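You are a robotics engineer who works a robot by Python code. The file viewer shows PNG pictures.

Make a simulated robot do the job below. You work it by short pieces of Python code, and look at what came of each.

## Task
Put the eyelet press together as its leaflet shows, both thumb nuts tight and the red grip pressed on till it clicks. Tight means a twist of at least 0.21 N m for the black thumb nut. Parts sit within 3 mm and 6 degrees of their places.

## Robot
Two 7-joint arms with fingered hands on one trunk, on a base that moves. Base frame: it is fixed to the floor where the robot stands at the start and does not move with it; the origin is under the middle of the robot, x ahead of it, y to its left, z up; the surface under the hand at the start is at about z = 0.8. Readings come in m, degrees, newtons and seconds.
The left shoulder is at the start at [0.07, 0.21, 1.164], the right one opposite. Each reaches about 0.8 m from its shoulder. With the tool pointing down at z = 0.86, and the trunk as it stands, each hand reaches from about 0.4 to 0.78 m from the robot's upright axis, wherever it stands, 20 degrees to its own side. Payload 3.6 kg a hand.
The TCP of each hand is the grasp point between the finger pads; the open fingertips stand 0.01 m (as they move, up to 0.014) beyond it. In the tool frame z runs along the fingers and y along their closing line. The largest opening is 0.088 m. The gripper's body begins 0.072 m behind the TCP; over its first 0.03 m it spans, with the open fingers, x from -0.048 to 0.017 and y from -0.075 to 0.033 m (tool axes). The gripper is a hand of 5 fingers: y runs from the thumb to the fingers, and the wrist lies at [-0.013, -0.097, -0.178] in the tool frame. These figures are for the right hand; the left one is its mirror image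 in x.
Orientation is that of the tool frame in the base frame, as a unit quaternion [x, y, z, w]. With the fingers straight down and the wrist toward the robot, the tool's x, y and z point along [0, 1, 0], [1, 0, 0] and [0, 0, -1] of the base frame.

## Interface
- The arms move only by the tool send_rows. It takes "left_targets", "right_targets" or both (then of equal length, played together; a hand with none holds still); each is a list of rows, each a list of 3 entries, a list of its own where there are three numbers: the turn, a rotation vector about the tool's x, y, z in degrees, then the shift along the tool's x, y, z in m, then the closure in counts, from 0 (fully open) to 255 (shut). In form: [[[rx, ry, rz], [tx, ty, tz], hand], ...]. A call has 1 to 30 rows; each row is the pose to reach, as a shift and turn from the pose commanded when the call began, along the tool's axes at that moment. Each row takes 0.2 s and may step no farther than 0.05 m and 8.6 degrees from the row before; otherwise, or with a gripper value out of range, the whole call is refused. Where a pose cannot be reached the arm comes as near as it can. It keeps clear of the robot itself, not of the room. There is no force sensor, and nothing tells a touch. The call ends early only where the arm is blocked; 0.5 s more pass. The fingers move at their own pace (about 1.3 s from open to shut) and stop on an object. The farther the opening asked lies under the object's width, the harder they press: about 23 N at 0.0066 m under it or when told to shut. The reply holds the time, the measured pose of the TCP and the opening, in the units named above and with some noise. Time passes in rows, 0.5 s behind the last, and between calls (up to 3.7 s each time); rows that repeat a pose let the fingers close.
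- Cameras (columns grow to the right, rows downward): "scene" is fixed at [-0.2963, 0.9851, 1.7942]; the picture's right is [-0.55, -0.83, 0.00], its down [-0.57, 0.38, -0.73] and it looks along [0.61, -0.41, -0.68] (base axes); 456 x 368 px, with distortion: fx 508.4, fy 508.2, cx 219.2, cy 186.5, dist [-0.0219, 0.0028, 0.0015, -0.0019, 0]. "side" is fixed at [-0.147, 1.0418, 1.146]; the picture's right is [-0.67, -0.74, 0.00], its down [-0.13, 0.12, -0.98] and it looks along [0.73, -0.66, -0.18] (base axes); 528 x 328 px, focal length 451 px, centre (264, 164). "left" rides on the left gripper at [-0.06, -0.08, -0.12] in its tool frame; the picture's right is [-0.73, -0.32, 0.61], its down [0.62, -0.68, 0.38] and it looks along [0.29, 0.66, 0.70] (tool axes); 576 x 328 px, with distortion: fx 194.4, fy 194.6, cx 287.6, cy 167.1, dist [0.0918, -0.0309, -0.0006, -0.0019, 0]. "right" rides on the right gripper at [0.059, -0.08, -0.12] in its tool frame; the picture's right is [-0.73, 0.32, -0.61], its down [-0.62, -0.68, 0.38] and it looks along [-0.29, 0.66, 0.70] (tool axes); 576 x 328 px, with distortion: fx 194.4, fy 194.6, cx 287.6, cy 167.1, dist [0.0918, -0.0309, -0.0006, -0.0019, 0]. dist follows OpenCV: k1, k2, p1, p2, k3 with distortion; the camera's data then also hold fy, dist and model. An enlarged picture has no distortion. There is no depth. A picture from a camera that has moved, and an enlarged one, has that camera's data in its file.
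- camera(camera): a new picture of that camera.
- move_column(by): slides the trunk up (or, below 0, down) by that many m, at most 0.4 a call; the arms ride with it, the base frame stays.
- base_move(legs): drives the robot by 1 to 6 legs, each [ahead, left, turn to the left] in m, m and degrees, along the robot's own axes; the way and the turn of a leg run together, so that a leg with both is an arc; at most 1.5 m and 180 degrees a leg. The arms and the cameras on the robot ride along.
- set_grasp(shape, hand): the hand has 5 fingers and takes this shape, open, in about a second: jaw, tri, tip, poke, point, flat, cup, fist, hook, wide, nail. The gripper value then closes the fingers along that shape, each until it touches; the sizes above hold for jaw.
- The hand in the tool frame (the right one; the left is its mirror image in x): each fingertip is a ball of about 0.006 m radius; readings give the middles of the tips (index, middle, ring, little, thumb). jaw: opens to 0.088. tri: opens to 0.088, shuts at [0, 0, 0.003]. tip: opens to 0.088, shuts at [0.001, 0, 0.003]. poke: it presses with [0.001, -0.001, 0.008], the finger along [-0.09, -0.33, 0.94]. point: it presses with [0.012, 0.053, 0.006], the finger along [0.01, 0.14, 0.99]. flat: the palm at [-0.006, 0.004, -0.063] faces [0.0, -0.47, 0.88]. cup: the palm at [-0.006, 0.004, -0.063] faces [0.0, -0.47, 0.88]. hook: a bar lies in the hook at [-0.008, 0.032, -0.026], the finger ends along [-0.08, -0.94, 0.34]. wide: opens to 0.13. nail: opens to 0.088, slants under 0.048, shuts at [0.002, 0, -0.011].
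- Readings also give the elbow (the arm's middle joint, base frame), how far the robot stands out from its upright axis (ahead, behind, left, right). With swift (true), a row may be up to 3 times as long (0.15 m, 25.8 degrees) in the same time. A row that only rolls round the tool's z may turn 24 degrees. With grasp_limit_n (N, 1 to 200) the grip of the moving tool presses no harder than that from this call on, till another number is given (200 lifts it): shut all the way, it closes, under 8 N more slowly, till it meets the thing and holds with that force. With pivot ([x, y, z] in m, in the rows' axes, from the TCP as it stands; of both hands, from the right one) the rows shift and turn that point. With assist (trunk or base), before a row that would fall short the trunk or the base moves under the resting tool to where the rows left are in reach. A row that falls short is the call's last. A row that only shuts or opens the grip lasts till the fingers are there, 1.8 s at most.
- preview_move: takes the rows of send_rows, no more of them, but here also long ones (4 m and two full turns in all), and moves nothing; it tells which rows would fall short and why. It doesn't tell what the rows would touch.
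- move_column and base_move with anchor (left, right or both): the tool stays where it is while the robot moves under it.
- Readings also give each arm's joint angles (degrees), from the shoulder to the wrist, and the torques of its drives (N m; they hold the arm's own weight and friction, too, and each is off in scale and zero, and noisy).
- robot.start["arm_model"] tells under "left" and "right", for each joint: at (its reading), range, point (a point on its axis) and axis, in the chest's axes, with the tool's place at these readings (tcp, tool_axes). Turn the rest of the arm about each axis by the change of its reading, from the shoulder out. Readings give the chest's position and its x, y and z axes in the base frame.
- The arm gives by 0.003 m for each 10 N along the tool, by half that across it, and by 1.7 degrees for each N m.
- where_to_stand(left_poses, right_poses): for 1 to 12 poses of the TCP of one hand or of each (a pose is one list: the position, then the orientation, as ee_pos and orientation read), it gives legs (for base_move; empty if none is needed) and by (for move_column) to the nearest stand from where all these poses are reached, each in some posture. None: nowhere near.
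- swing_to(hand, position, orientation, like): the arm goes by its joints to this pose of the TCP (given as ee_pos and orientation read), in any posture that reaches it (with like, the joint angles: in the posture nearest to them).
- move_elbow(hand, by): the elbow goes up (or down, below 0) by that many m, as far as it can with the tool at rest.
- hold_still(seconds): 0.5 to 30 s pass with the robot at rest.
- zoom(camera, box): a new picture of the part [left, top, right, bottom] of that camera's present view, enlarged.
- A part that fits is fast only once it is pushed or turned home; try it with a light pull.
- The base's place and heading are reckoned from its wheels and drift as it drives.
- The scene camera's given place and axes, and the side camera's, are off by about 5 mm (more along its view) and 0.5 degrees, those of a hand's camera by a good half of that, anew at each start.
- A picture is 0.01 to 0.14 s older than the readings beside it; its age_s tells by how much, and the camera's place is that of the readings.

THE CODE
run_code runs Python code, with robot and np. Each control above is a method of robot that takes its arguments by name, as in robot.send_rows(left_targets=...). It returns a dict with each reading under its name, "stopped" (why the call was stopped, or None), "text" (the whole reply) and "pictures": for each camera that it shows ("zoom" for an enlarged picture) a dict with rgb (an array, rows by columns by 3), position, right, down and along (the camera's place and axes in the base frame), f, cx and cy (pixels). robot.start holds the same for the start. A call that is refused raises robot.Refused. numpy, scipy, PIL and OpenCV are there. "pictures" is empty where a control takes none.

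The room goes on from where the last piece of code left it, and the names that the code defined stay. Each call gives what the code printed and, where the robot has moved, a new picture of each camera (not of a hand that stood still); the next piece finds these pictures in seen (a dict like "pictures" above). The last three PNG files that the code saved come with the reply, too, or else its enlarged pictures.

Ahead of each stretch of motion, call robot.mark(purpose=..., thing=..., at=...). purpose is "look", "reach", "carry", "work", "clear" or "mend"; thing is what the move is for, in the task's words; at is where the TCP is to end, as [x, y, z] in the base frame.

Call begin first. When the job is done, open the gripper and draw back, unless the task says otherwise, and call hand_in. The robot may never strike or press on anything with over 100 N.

Request:
begin()

```text
The code runs in /workdir/runs/start0.
clock: 0.0
left_ee_pos: [0.3793, 0.4241, 1.1016]
left_orientation: [0.707, 0.707, -0.001, 0.0]
left_gripper_width: 0.0875
left_shape: jaw
left_fingertips: [[-0.0055, 0.0494, 0.002], [0.0091, 0.0507, 0.0023], [0.023, 0.0499, 0.0006], [0.0361, 0.0474, -0.0157], [0.0004, -0.0497, 0.0015]]
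left_joint angles: [46.0, 118.4, -36.3, 124.8, 101.6, -54.1, 19.6]
left_joint torques: [2.34, 7.41, 5.41, -2.17, -0.09, 0.43, 0.02]
left_elbow: [-0.0076, 0.4878, 1.2733]
right_ee_pos: [0.4664, 0.089, 1.0761]
right_orientation: [0.708, 0.706, 0.0, 0.0]
right_gripper_width: 0.0876
right_shape: jaw
right_fingertips: [[0.0051, 0.0488, 0.0022], [-0.0092, 0.0493, 0.0029], [-0.0228, 0.05, 0.0001], [-0.0363, 0.0479, -0.016], [-0.0003, -0.0496, 0.0012]]
right_joint angles: [118.0, 6.0, -100.5, 102.3, 78.5, -80.8, 98.2]
right_joint torques: [12.42, 2.85, 5.12, -2.4, -0.39, -0.09, -0.09]
right_elbow: [0.3434, -0.2139, 1.3021]
trunk travel left (down, up): [-0.7, 0.24]
robot x, y, heading: [-0.0007, -0.0023, 0.0]
stands out: [0.53, 0.267, 0.561, 0.274]
chest position: [0.0013, 0.0026, 1.1638]
chest axes: [[1.0, 0.0, -0.0019], [0.0, 1.0, -0.0018], [0.0019, 0.0018, 1.0]]
at 0 s; pictures: scene, right, left, side
```

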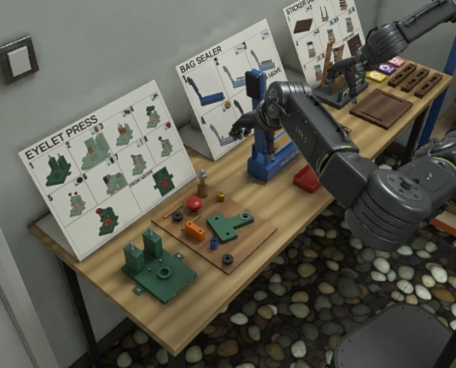

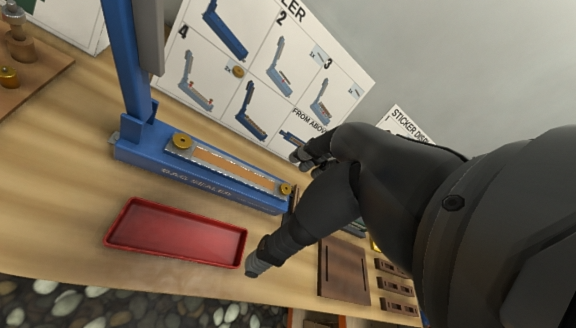

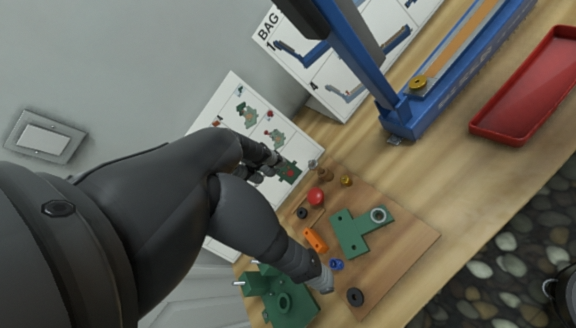

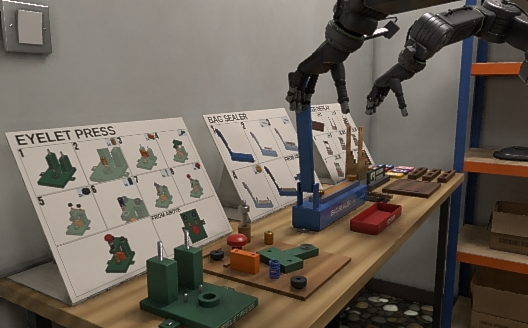

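```python
from PIL import Image
import numpy as np
def save(p,name,s=1):
    im=Image.fromarray(np.asarray(p['rgb']).astype('uint8'))
    if s!=1: im=im.resize((im.width*s,im.height*s),Image.LANCZOS)
    im.save(name)
r=robot.zoom(camera='side',box=[0,110,240,310]); 
print(r['text'])
p=r['pictures']['zoom']; print({k:(v if k!='rgb' else v.shape) for k,v in p.items()})
save(p,'a.png')
r=robot.zoom(camera='scene',box=[10,75,200,265]); save(r['pictures']['zoom'],'b.png')
r=robot.zoom(camera='scene',box=[110,160,290,320]); save(r['pictures']['zoom'],'c.png')
print(robot.start.keys())
print(robot.start['arm_model'])
```

```text
1.64 times; it has an f, cx and cy of its own
{'position': array([-0.147 ,  1.0418,  1.146 ]), 'right': array([-0.6726, -0.74  ,  0.    ]), 'down': array([-0.1311,  0.1192, -0.9842]), 'along': array([ 0.7283, -0.662 , -0.1772]), 'f': 739.0, 'cx': 433.0, 'cy': 88.6, 'age_s': 0.09, 'rgb': (328, 528, 3)}
dict_keys(['stopped', 'text', 'clock', 'left_ee_pos', 'left_orientation', 'left_gripper_width', 'left_shape', 'left_fingertips', 'left_joint angles', 'left_joint torques', 'left_elbow', 'right_ee_pos', 'right_orientation', 'right_gripper_width', 'right_shape', 'right_fingertips', 'right_joint angles', 'right_joint torques', 'right_elbow', 'trunk travel left (down, up)', 'robot x, y, heading', 'stands out', 'chest position', 'chest axes', 'pictures', 'arm_model'])
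{'left': {'at': [46.05, 118.39, -36.32, 124.85, 101.6, -54.06, 19.6], 'range': [[-66.0, 170.0], [-23.0, 147.0], [-147.0, 147.0], [2.0, 144.0], [-164.0, 164.0], [-81.0, 81.0], [-172.0, 172.0]], 'point': [[0.0678, 0.1403, 0.0005], [0.0678, 0.2082, 0.0006], [0.0363, 0.2891, 0.0311], [-0.0102, 0.4861, 0.1086], [0.0868, 0.4865, 0.1194], [0.2774, 0.4327, 0.1178], [0.3106, 0.4328, 0.074]], 'axis': [[0.0, -1.0, -0.0018], [0.6927, -0.0013, 0.7212], [0.3429, -0.8792, -0.3309], [0.101, 0.3847, -0.9175], [-0.9624, 0.2716, 0.008], [-0.2674, -0.9415, -0.2051], [-0.6039, -0.0021, 0.797]], 'slides': [False, False, False, False, False, False, False], 'tcp': [0.3748, 0.4206, -0.0598], 'tool_axes': [[0.0001, 1.0, 0.0026], [1.0, -0.0001, 0.0026], [0.0026, 0.0026, -1.0]]}, 'right': {'at': [117.95, 6.02, -100.51, 102.29, 78.55, -80.83, 98.16], 'range': [[-66.0, 170.0], [-23.0, 147.0], [-147.0, 147.0], [2.0, 144.0], [-164.0, 164.0], [-81.0, 81.0], [-172.0, 172.0]], 'point': [[0.0678, -0.1444, 0.0], [0.0678, -0.2124, -0.0001], [0.1486, -0.2221, 0.0429], [0.3422, -0.2163, 0.1401], [0.3669, -0.1221, 0.1334], [0.3641, 0.0716, 0.0922], [0.3974, 0.0717, 0.0484]], 'axis': [[0.0, -1.0, -0.0018], [0.4704, 0.0016, -0.8825], [0.8776, -0.1056, 0.4676], [-0.4456, 0.1798, 0.877], [-0.0141, 0.9781, -0.2077], [0.7888, 0.1385, 0.5988], [0.6044, 0.0024, -0.7967]], 'slides': [False, False, False, False, False, False, False], 'tcp': [0.4616, 0.0848, -0.0852], 'tool_axes': [[0.0014, 1.0, 0.004], [1.0, -0.0014, 0.0032], [0.0032, 0.004, -1.0]]}}
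at 0 s; pictures: a.png, b.png, c.png
```

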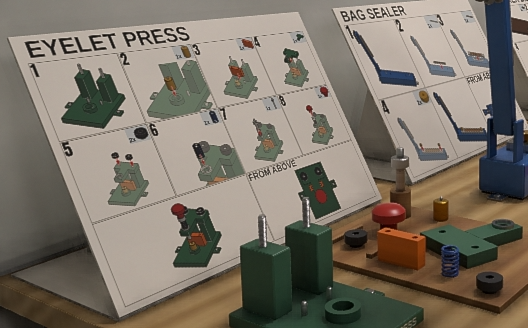

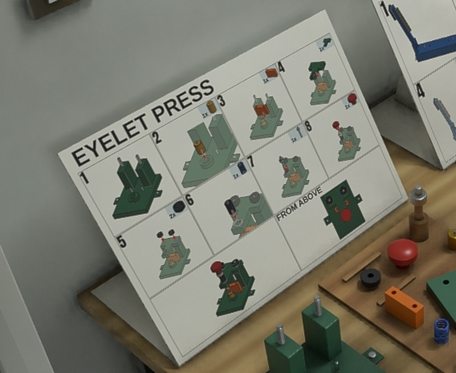

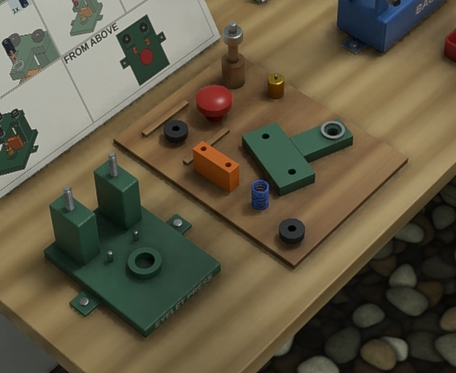

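```python
def z(cam,box,name=None,s=1):
    r=robot.zoom(camera=cam,box=box); p=r['pictures']['zoom']
    if name: save(p,name,s)
    return p
def tile(ps,name,cols=2,s=1):
    ims=[np.asarray(p['rgb']) if isinstance(p,dict) else p for p in ps]
    h=max(i.shape[0] for i in ims); w=max(i.shape[1] for i in ims)
    rows=(len(ims)+cols-1)//cols
    o=np.zeros((rows*h,cols*w,3),'uint8')
    for k,i in enumerate(ims):
        o[(k//cols)*h:(k//cols)*h+i.shape[0],(k%cols)*w:(k%cols)*w+i.shape[1]]=i
    im=Image.fromarray(o)
    if s!=1: im=im.resize((int(im.width*s),int(im.height*s)),Image.LANCZOS)
    im.save(name)
tile([z('side',b) for b in ([10,135,98,190],[80,135,168,190],[130,128,218,183],[40,183,128,238])],'a.png',2,1.5)
tile([z('side',b) for b in ([100,170,188,225],[140,160,228,215],[80,222,168,277],[145,200,233,255])],'b.png',2,1.5)
```

```text
at 0 s; pictures: a.png, b.png
```

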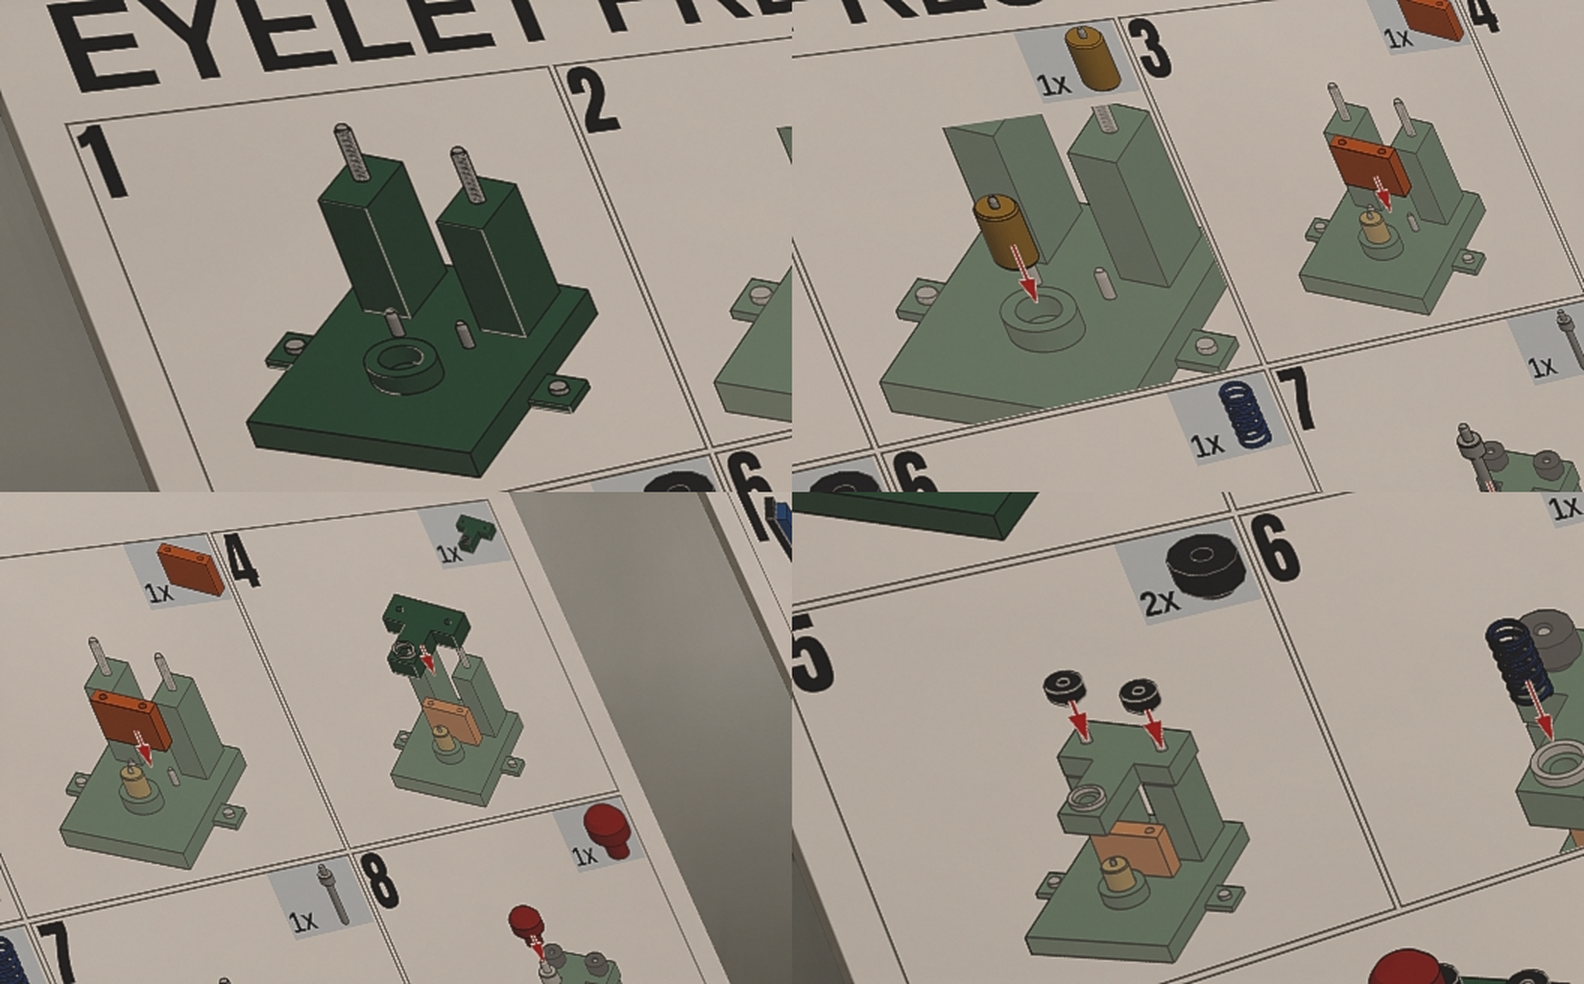

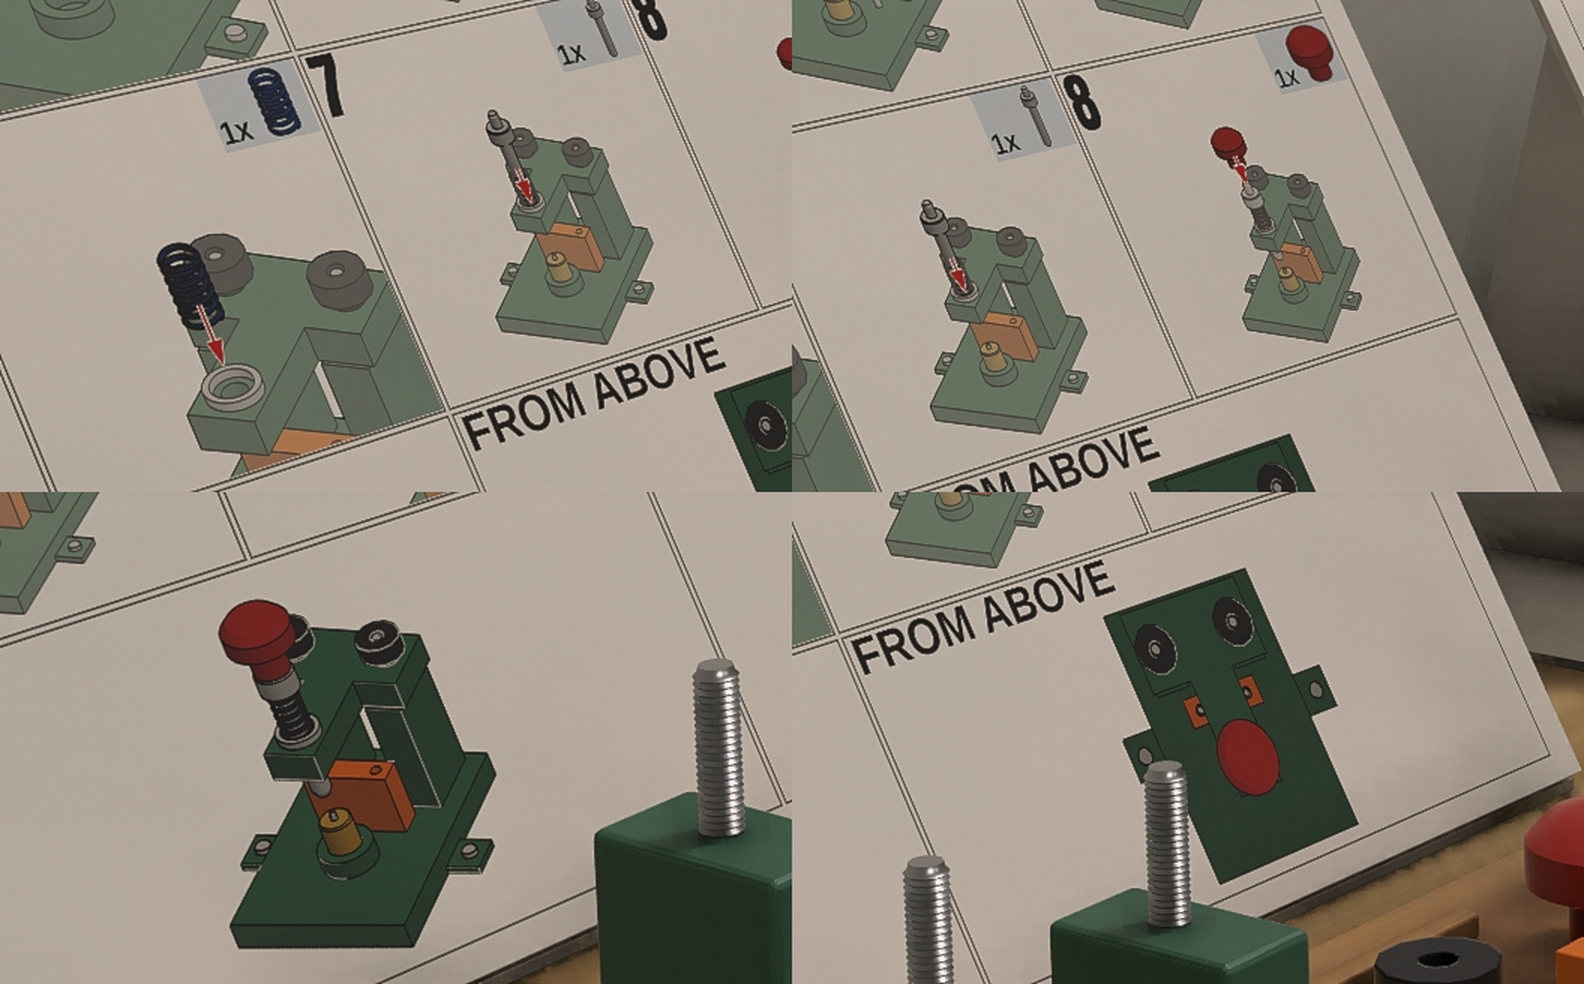

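```python
Z={}
Z['s1']=z('side',[135,235,265,328]); Z['s2']=z('side',[200,195,288,260]); Z['s3']=z('side',[215,235,303,290]);Z['s4']=z('side',[260,235,348,295])
tile([Z[k] for k in ('s1','s2','s3','s4')],'a.png',2,1.5)
Z['c1']=z('scene',[115,222,205,308]); Z['c2']=z('scene',[165,165,241,226]); Z['c3']=z('scene',[168,200,244,262]);Z['c4']=z('scene',[195,200,281,272])
tile([Z[k] for k in ('c1','c2','c3','c4')],'b.png',2,1.7)
for k in Z: print(k,{a:b for a,b in Z[k].items() if a!='rgb'},Z[k]['rgb'].shape)
```

```text
s1 {'position': array([-0.147 ,  1.0418,  1.146 ]), 'right': array([-0.6726, -0.74  ,  0.    ]), 'down': array([-0.1311,  0.1192, -0.9842]), 'along': array([ 0.7283, -0.662 , -0.1772]), 'f': 1589.2, 'cx': 489.7, 'cy': -250.4, 'age_s': 0.09} (328, 528, 3)
s2 {'position': array([-0.147 ,  1.0418,  1.146 ]), 'right': array([-0.6726, -0.74  ,  0.    ]), 'down': array([-0.1311,  0.1192, -0.9842]), 'along': array([ 0.7283, -0.662 , -0.1772]), 'f': 2273.7, 'cx': 364.9, 'cy': -156.4, 'age_s': 0.09} (328, 528, 3)
s3 {'position': array([-0.147 ,  1.0418,  1.146 ]), 'right': array([-0.6726, -0.74  ,  0.    ]), 'down': array([-0.1311,  0.1192, -0.9842]), 'along': array([ 0.7283, -0.662 , -0.1772]), 'f': 2687.1, 'cx': 293.8, 'cy': -423.4, 'age_s': 0.09} (328, 528, 3)
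s4 {'position': array([-0.147 ,  1.0418,  1.146 ]), 'right': array([-0.6726, -0.74  ,  0.    ]), 'down': array([-0.1311,  0.1192, -0.9842]), 'along': array([ 0.7283, -0.662 , -0.1772]), 'f': 2463.2, 'cx': 45.3, 'cy': -388.1, 'age_s': 0.09} (328, 528, 3)
c1 {'position': array([-0.2963,  0.9851,  1.7942]), 'right': array([-0.5532, -0.8331,  0.    ]), 'down': array([-0.5657,  0.3756, -0.7341]), 'along': array([ 0.6115, -0.406 , -0.6791]), 'f': 2201.5, 'cx': 484.2, 'cy': -153.8, 'age_s': 0.068} (373, 456, 3)
c2 {'position': array([-0.2963,  0.9851,  1.7942]), 'right': array([-0.5532, -0.8331,  0.    ]), 'down': array([-0.5657,  0.3756, -0.7341]), 'along': array([ 0.6115, -0.406 , -0.6791]), 'f': 3048.8, 'cx': 324.9, 'cy': 132.1, 'age_s': 0.068} (373, 456, 3)
c3 {'position': array([-0.2963,  0.9851,  1.7942]), 'right': array([-0.5532, -0.8331,  0.    ]), 'down': array([-0.5657,  0.3756, -0.7341]), 'along': array([ 0.6115, -0.406 , -0.6791]), 'f': 3048.8, 'cx': 307.0, 'cy': -80.7, 'age_s': 0.068} (373, 456, 3)
c4 {'position': array([-0.2963,  0.9851,  1.7942]), 'right': array([-0.5532, -0.8331,  0.    ]), 'down': array([-0.5657,  0.3756, -0.7341]), 'along': array([ 0.6115, -0.406 , -0.6791]), 'f': 2626.1, 'cx': 130.4, 'cy': -69.8, 'age_s': 0.068} (373, 456, 3)
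at 0 s; pictures: a.png, b.png
```

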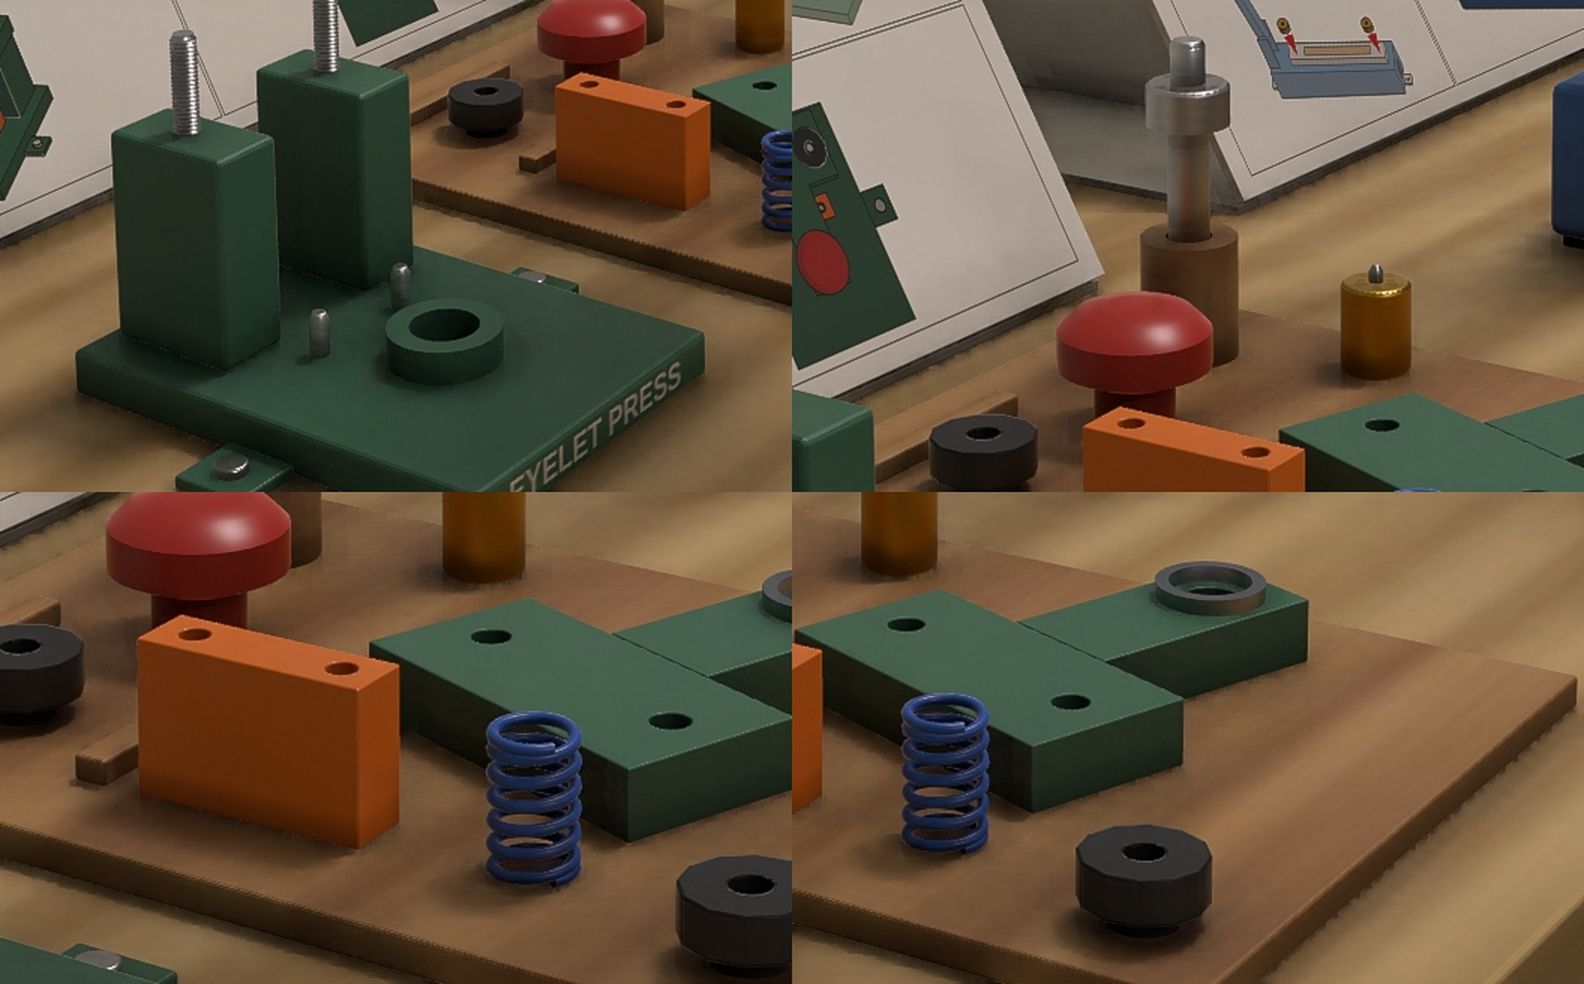

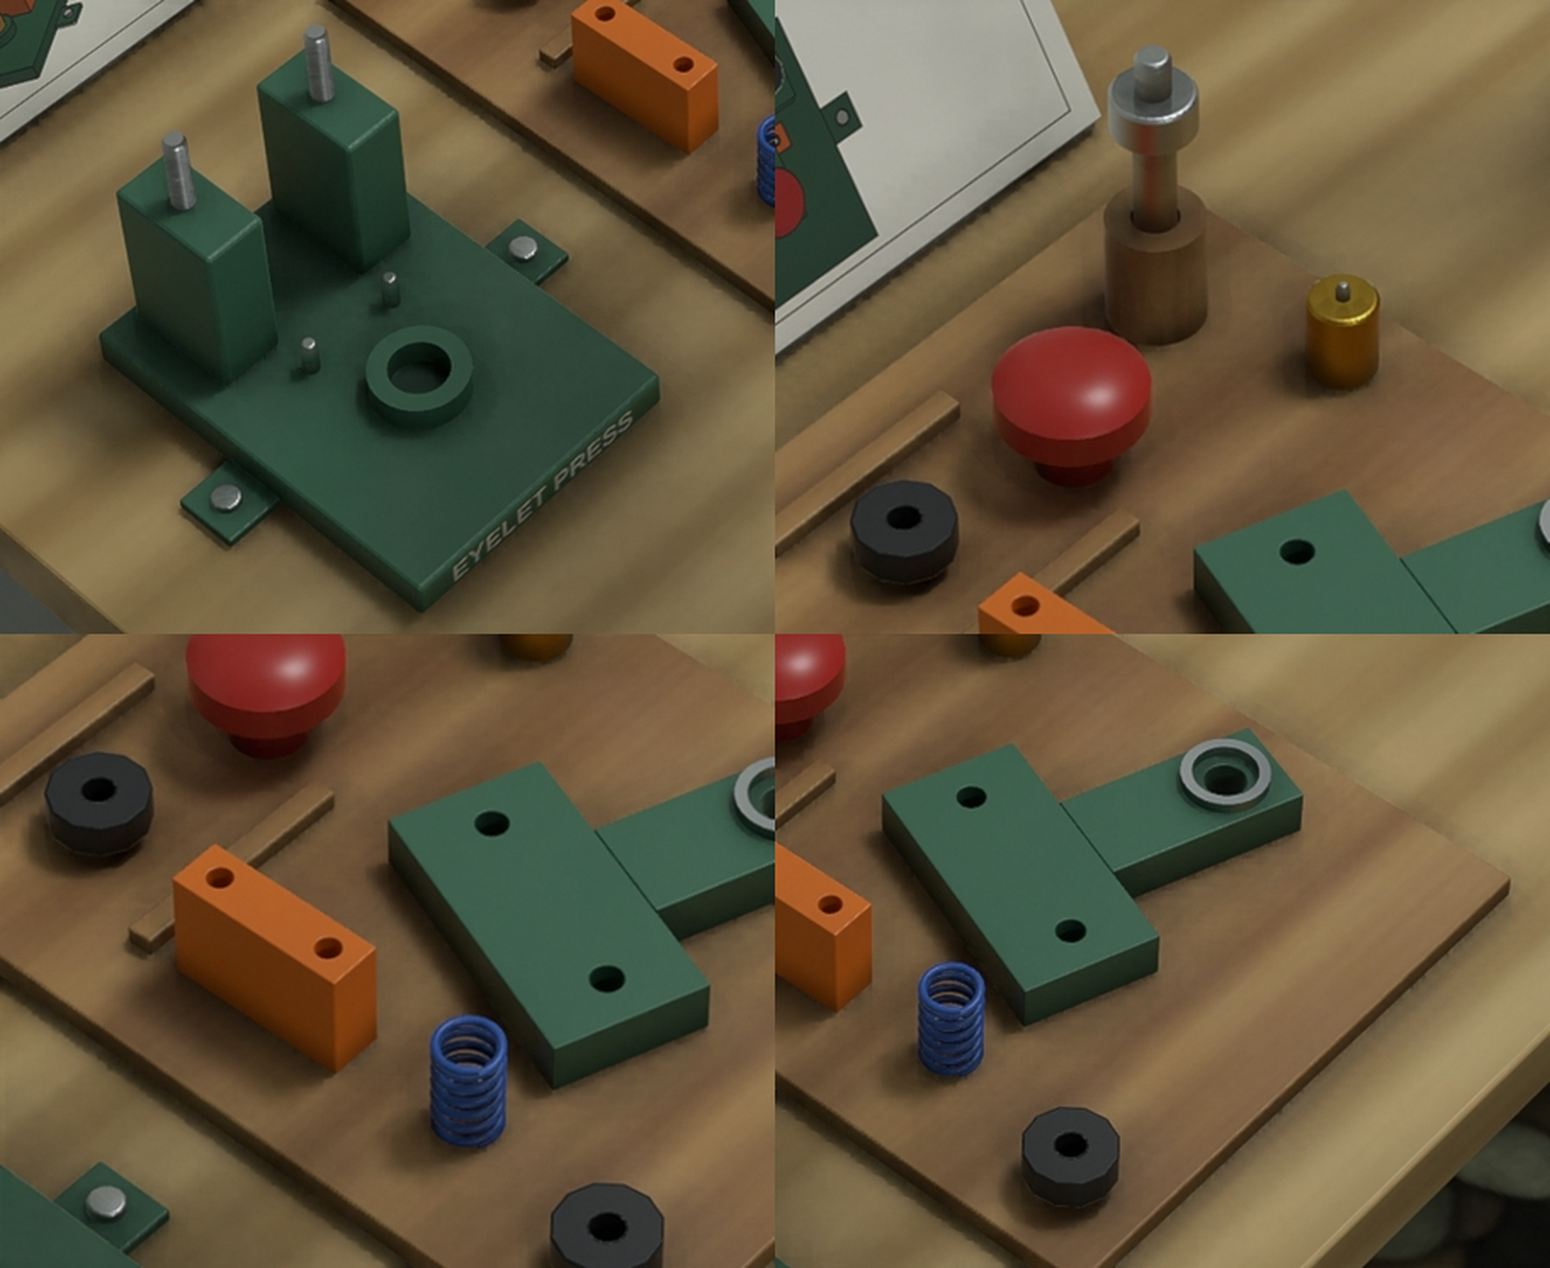

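```python
def ray(p,u,v):
    d=np.array(p['along'])+ (u-p['cx'])/p['f']*np.array(p['right'])+(v-p['cy'])/p['f']*np.array(p['down'])
    return np.array(p['position'],float),d/np.linalg.norm(d)
def tri(rays):
    A=np.zeros((3,3));b=np.zeros(3)
    for o,d in rays:
        M=np.eye(3)-np.outer(d,d);A+=M;b+=M@o
    x=np.linalg.solve(A,b)
    return x,[float(np.linalg.norm(np.cross(x-o,d))) for o,d in rays]
def onz(r,zz):
    o,d=r; return o+d*(zz-o[2])/d[2]
def proj(p,X):
    d=np.array(X)-np.array(p['position']); w=d@np.array(p['along'])
    return np.array([p['cx']+p['f']*(d@np.array(p['right']))/w,p['cy']+p['f']*(d@np.array(p['down']))/w])
off={'s1':(0,0),'s2':(792,0),'s3':(0,492),'s4':(792,492),'c1':(0,0),'c2':(775.2,0),'c3':(0,634.1),'c4':(775.2,634.1)}
def R_(k,u,v):
    s=1.5 if k[0]=='s' else 1.7
    return ray(Z[k],(u-off[k][0])/s,(v-off[k][1])/s)
F={'studAtop':[('s1',182,34),('c1',175,138)],'studAbase':[('s1',186,131),('c1',182,203)],'studBbase':[('s1',327,68),('c1',321,95)],
'ring':[('s1',444,324),('c1',419,368)],'pin1':[('s1',319,311),('c1',309,342)],'pin2':[('s1',401,265),('c1',389,276)],
'baseBL':[('s1',77,350),('c1',101,333)],'baseFR':[('s1',704,333),('c1',658,378)],
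'dietip':[('s2',1376,265),('c2',1342,284)],'plungtop':[('s2',1187,41),('c2',1152,56)],
'nut1':[('s2',983,433),('c2',904,517)],'nut2':[('s4',1143,851),('c4',1071,1144)],
'or1':[('s3',195,634),('c3',220,878)],'or2':[('s3',341,668),('c3',328,948)],
'h1':[('s4',906,624),('c4',971,797)],'h2':[('s4',1070,702),('c4',1070,931)],'hring':[('s4',1210,580),('c4',1225,773)],
'spring':[('s3',533,731),('c3',469,1044)],'boardc':[('s4',1576,678),('c4',1509,880)],
'orbot':[('s3',358,848),('c3',337,1071)],'ortop':[('s3',358,688),('c3',335,980)],
'hbot':[('s4',1032,812),('c4',1025,1024)],'htop':[('s4',1032,746),('c4',1025,990)]}
np.set_printoptions(precision=4,suppress=True,linewidth=150)
P0={}
for k,v in F.items():
    x,e=tri([R_(*a) for a in v]); P0[k]=x; print(k,x,np.round(e,4))
print(np.linalg.norm(P0['h1']-P0['h2']),np.linalg.norm(P0['studAbase']-P0['studBbase']),np.linalg.norm(P0['or1']-P0['or2']),np.linalg.norm(P0['pin1']-P0['pin2']))
L0=robot.start['pictures']['left']; print({k:v for k,v in L0.items() if k!='rgb'})
Z['l1']=z('left',[280,150,400,240]);Z['l2']=z('left',[290,200,410,320]); Z['l3']=z('left',[225,240,345,328]); Z['l4']=z('left',[380,150,480,260])
tile([Z[k] for k in ('l1','l2','l3','l4')],'a.png',2,1.5)
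```

```text
studAtop [0.4571 0.72   0.9062] [0.007 0.007]
studAbase [0.4555 0.7215 0.8773] [0.0075 0.0075]
studBbase [0.4705 0.6636 0.878 ] [0.0077 0.0077]
ring [0.3938 0.6745 0.8242] [0.0076 0.0076]
pin1 [0.4217 0.6993 0.826 ] [0.0076 0.0076]
pin2 [0.4305 0.6648 0.8266] [0.0079 0.0079]
baseBL [0.4756 0.7496 0.8101] [0.0076 0.0076]
baseFR [0.353  0.6097 0.8152] [0.0077 0.0077]
dietip [0.5344 0.4195 0.8389] [0.0084 0.0084]
plungtop [0.5822 0.448  0.8994] [0.0081 0.0081]
nut1 [0.5401 0.5525 0.8216] [0.0081 0.0081]
nut2 [0.3437 0.5274 0.8254] [0.0075 0.0075]
or1 [0.479  0.5519 0.8418] [0.0079 0.0079]
or2 [0.4435 0.5425 0.8424] [0.0078 0.0078]
h1 [0.4702 0.4764 0.8246] [0.008 0.008]
h2 [0.4088 0.4829 0.8255] [0.0078 0.0078]
hring [0.4319 0.4112 0.83  ] [0.0079 0.0079]
spring [0.4009 0.5292 0.8384] [0.0076 0.0076]
boardc [0.3636 0.356  0.8107] [0.0078 0.0078]
orbot [0.4336 0.5469 0.8085] [0.008 0.008]
ortop [0.4337 0.5465 0.8422] [0.0079 0.0079]
hbot [0.3979 0.5057 0.8096] [0.0079 0.0079]
htop [0.3976 0.5061 0.8251] [0.0078 0.0078]
0.06171726659103738 0.05988924808210641 0.03676259171000127 0.03562664948573566
{'position': array([0.2987, 0.3658, 1.2201]), 'right': array([-0.3238, -0.7268, -0.6057]), 'down': array([-0.682,  0.623, -0.383]), 'along': array([ 0.6557,  0.2891, -0.6974]), 'f': 194.4, 'cx': 287.6, 'cy': 167.1, 'fy': 194.6, 'dist': array([ 0.0918, -0.0309, -0.0006, -0.0019,  0.    ]), 'model': 'radial', 'age_s': 0.046}
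at 0 s; pictures: a.png
```

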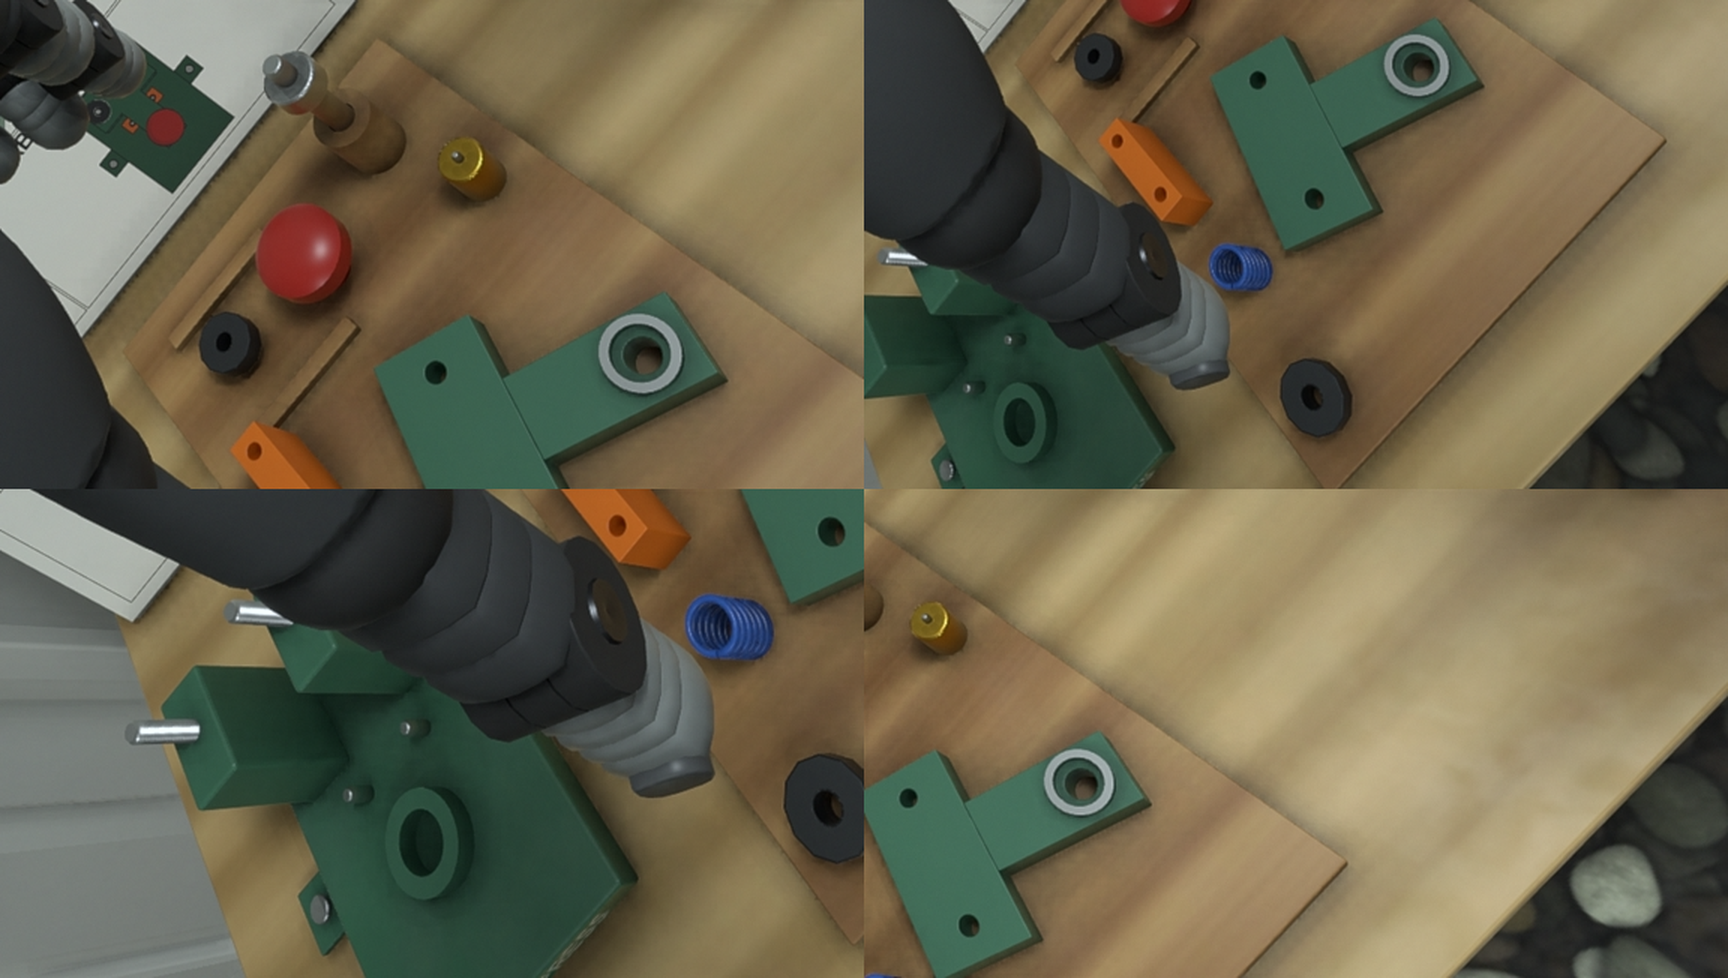

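```python
import time
from scipy.spatial.transform import Rotation as Rot
from scipy.optimize import least_squares
AM=robot.start['arm_model']
def fk(q,side='left',full=False):
    m=AM[side]; R=np.eye(3); t=np.zeros(3); pts=[]
    for i in range(7):
        a=np.array(m['axis'][i]);a=a/np.linalg.norm(a); p=np.array(m['point'][i])
        pts.append(R@p+t)
        Ri=Rot.from_rotvec(a*np.radians(q[i]-m['at'][i])).as_matrix()
        t=t+R@(p-Ri@p); R=R@Ri
    P=R@np.array(m['tcp'])+t; T=R@np.array(m['tool_axes']).T
    return (P,T,np.array(pts)) if full else (P,T)
def Ryaw(yaw):
    c,s=np.cos(np.radians(yaw)),np.sin(np.radians(yaw))
    return np.array([[-s,c,0],[c,s,0],[0,0,-1]]).T
rng=np.array(AM['left']['range'])
def ik(P,T,q0,chest=np.array([0.0013,0.0026,1.1638]),head=0,margin=3,w=1e-4):
    Rc=Rot.from_euler('z',head,degrees=True).as_matrix()
    Pl=Rc.T@(P-chest);Tl=Rc.T@T
    def f(q):
        p,t=fk(q)
        return np.r_[p-Pl,0.2*Rot.from_matrix(t@Tl.T).as_rotvec(),w*np.radians(q-q0)]
    s=least_squares(f,np.clip(q0,rng[:,0]+margin+.1,rng[:,1]-margin-.1),bounds=(rng[:,0]+margin,rng[:,1]-margin),x_scale=30,max_nfev=60)
    return s.x,np.linalg.norm(s.fun[:6])
q0=np.array(AM['left']['at'])
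def yawrange(P,chest=np.array([0.0013,0.0026,1.1638]),head=0,y0=30):
    q,e=ik(P,Ryaw(y0),q0,chest,head); 
    if e>1e-3: return None
    out=[]
    for sg in (-1,1):
        qq=q.copy(); y=y0
        while abs(y-y0)<200:
            qn,e=ik(P,Ryaw(y+sg*10),qq,chest,head)
            if e>1e-3: break
            qq=qn;y+=sg*10
        out.append(y)
    return out
t0=time.time()
for nm,P in dict(ring=[0.394,0.675,0.835],studA=[0.456,0.72,0.905],studB=[0.47,0.664,0.905],plung=[0.582,0.448,0.885],nut2=[0.344,0.527,0.82],top=[0.394,0.675,1.0]).items():
    print(nm,yawrange(np.array(P)),yawrange(np.array(P),chest=np.array([0.0,0.2,1.164])),yawrange(np.array(P),chest=np.array([-0.03,0.3,1.164]),head=14),time.time()-t0)
```

```text
ring [-30, 140] [-100, 70] [-120, 110] 7.857165098190308
studA [10, 120] [-70, 80] [-80, 100] 15.209784746170044
studB [-20, 120] [-90, 70] [-90, 100] 23.477242469787598
plung [-60, 100] [-100, 90] [-80, 70] 31.306300163269043
nut2 [-90, 160] [-160, 30] [-170, 70] 40.43186140060425
top [-30, 150] [-80, 130] [-100, 80] 48.10318374633789
at 0 s; pictures: none, as the robot has not moved
```

```python
Z['sh1']=z('side',[275,50,363,125]); Z['sh2']=z('side',[345,55,433,125]); Z['sb']=z('side',[270,90,420,250]); Z['sa']=z('side',[270,0,528,160])
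tile([Z[k] for k in ('sh1','sh2','sb','sa')],'a.png',2,1.5)
Z['ch1']=z('scene',[215,90,291,160]); Z['ch2']=z('scene',[310,40,386,110]); Z['cb']=z('scene',[225,60,335,200]); Z['ca']=z('scene',[220,60,456,280])
tile([Z[k] for k in ('ch1','ch2','cb','ca')],'b.png',2,1.7)
```

```text
at 0 s; pictures: a.png, b.png
```

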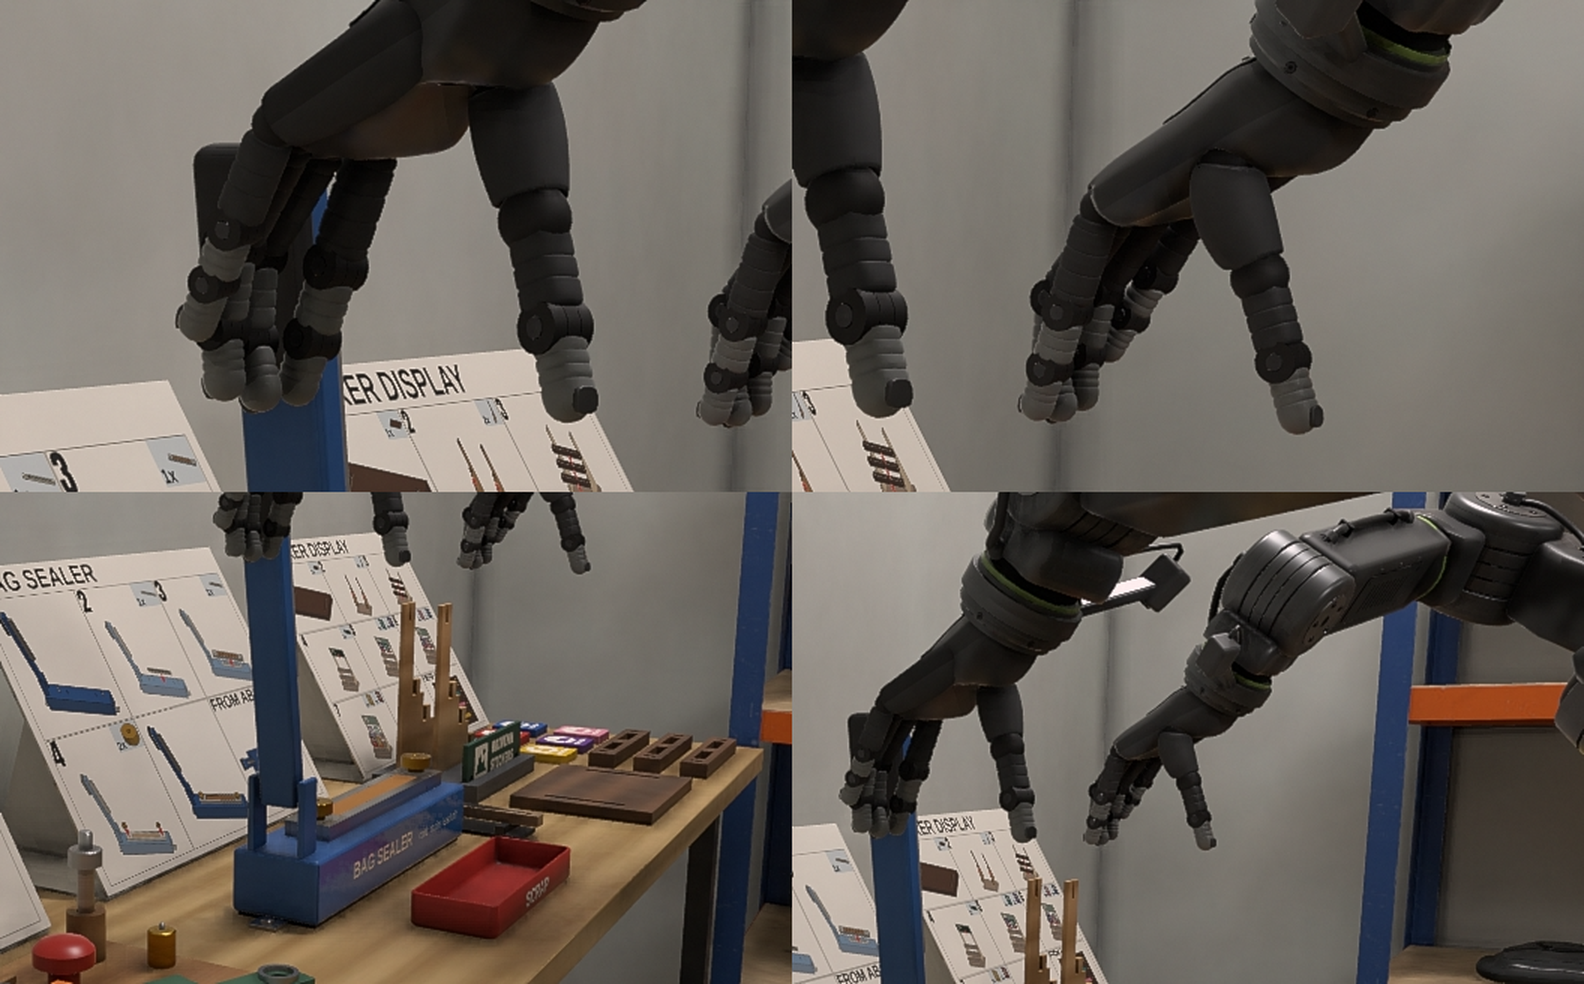

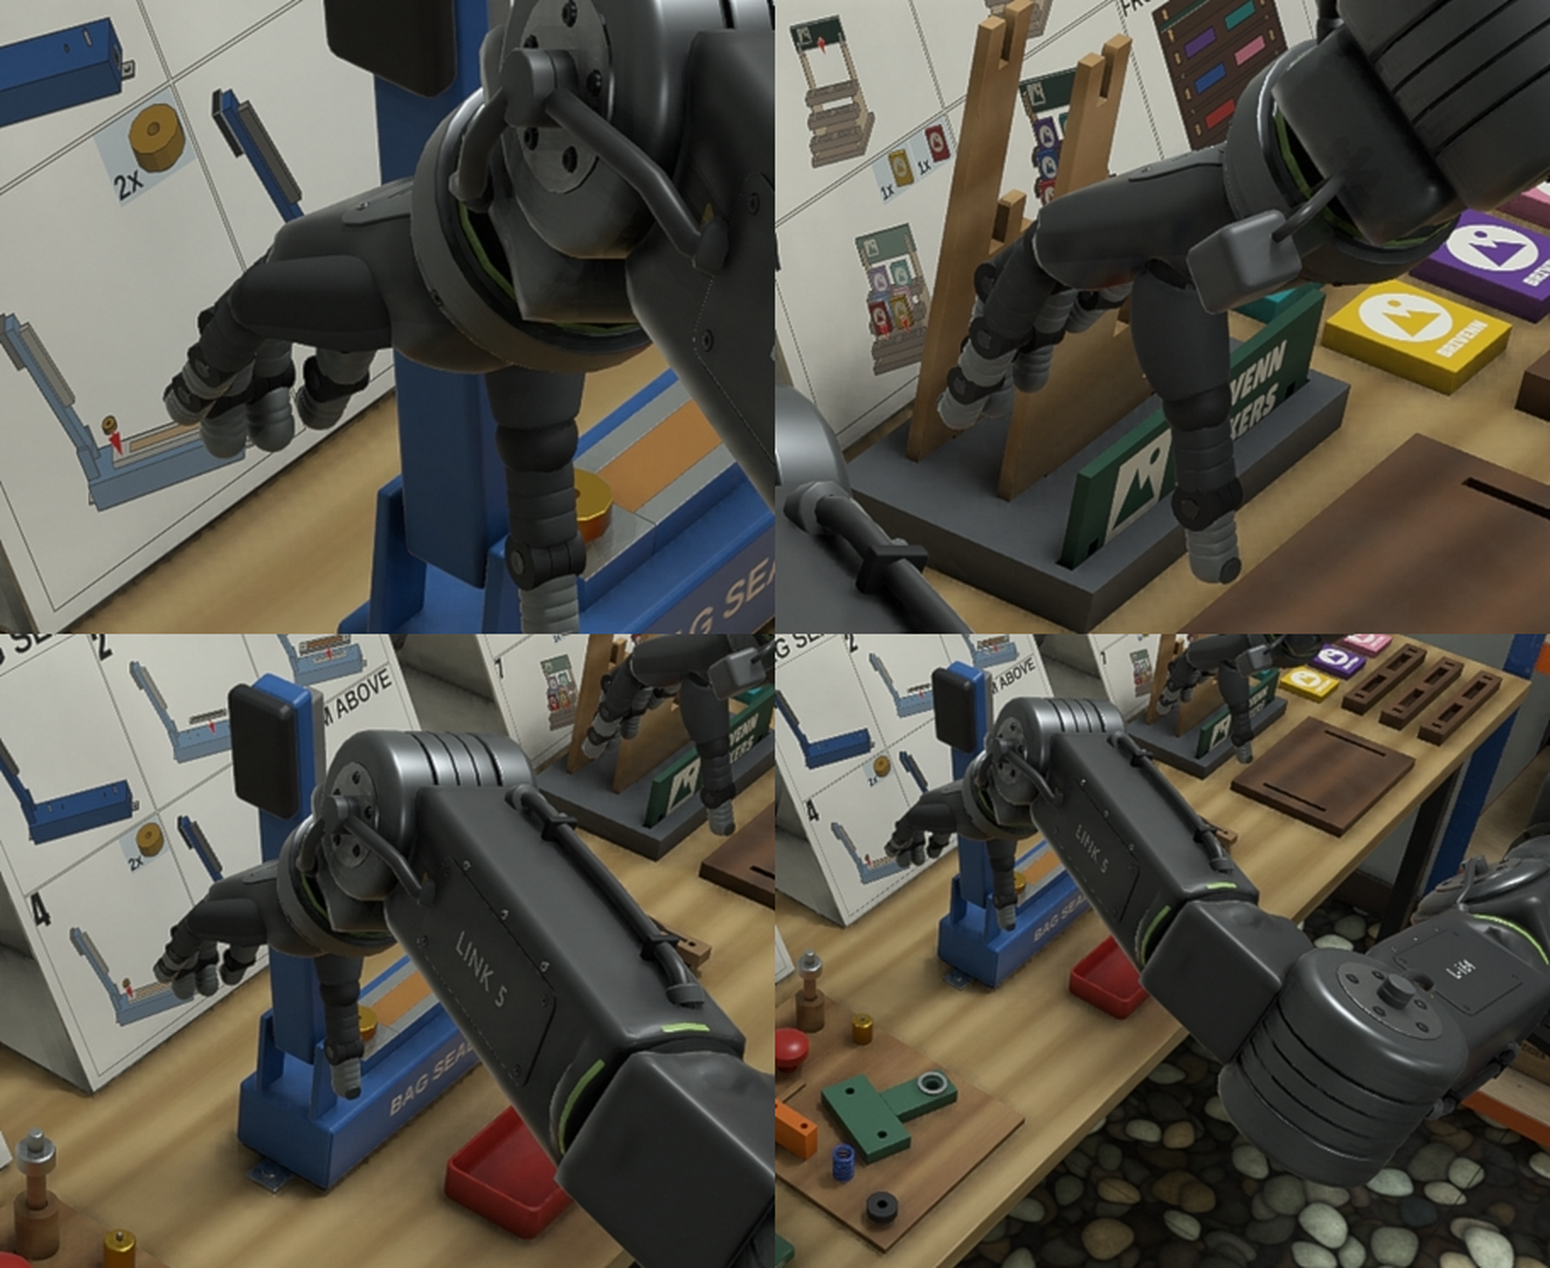

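```python
Z['lt']=z('left',[300,255,355,310]); Z['lf']=z('left',[250,135,320,195]); Z['ct']=z('scene',[240,150,316,212]); Z['sst']=z('side',[140,215,228,270])
tile([Z[k] for k in ('lt','lf','ct','sst')],'a.png',2,1.5)
for k in ('l1','l2','l3','lt','lf','ct','sst'): print(k,Z[k]['rgb'].shape,{a:b for a,b in Z[k].items() if a!='rgb'})
r=robot.camera(camera='left'); print(r['text']); print(r.keys())
```

```text
l1 (326, 576, 3) {'position': array([0.2987, 0.3658, 1.2201]), 'right': array([-0.3238, -0.7268, -0.6057]), 'down': array([-0.682,  0.623, -0.383]), 'along': array([ 0.6557,  0.2891, -0.6974]), 'f': 712.2, 'cx': 100.6, 'cy': 62.5, 'age_s': 0.046}
l2 (326, 576, 3) {'position': array([0.2987, 0.3658, 1.2201]), 'right': array([-0.3238, -0.7268, -0.6057]), 'down': array([-0.682,  0.623, -0.383]), 'along': array([ 0.6557,  0.2891, -0.6974]), 'f': 552.5, 'cx': 115.3, 'cy': -90.9, 'age_s': 0.046}
l3 (326, 576, 3) {'position': array([0.2987, 0.3658, 1.2201]), 'right': array([-0.3238, -0.7268, -0.6057]), 'down': array([-0.682,  0.623, -0.383]), 'along': array([ 0.6557,  0.2891, -0.6974]), 'f': 768.5, 'cx': 297.2, 'cy': -282.4, 'age_s': 0.046}
lt (326, 576, 3) {'position': array([0.2987, 0.3658, 1.2201]), 'right': array([-0.3238, -0.7268, -0.6057]), 'down': array([-0.682,  0.623, -0.383]), 'along': array([ 0.6557,  0.2891, -0.6974]), 'f': 1223.8, 'cx': 42.1, 'cy': -540.7, 'age_s': 0.046}
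lf (326, 576, 3) {'position': array([0.2987, 0.3658, 1.2201]), 'right': array([-0.3238, -0.7268, -0.6057]), 'down': array([-0.682,  0.623, -0.383]), 'along': array([ 0.6557,  0.2891, -0.6974]), 'f': 1061.4, 'cx': 301.7, 'cy': 174.4, 'age_s': 0.046}
ct (373, 456, 3) {'position': array([-0.2963,  0.9851,  1.7942]), 'right': array([-0.5532, -0.8331,  0.    ]), 'down': array([-0.5657,  0.3756, -0.7341]), 'along': array([ 0.6115, -0.406 , -0.6791]), 'f': 3042.0, 'cx': -124.7, 'cy': 219.3, 'age_s': 0.068}
sst (328, 528, 3) {'position': array([-0.147 ,  1.0418,  1.146 ]), 'right': array([-0.6726, -0.74  ,  0.    ]), 'down': array([-0.1311,  0.1192, -0.9842]), 'along': array([ 0.7283, -0.662 , -0.1772]), 'f': 2687.1, 'cx': 741.1, 'cy': -304.1, 'age_s': 0.09}
taken
dict_keys(['stopped', 'text', 'taken', 'pictures'])
at 0 s; pictures: a.png
```

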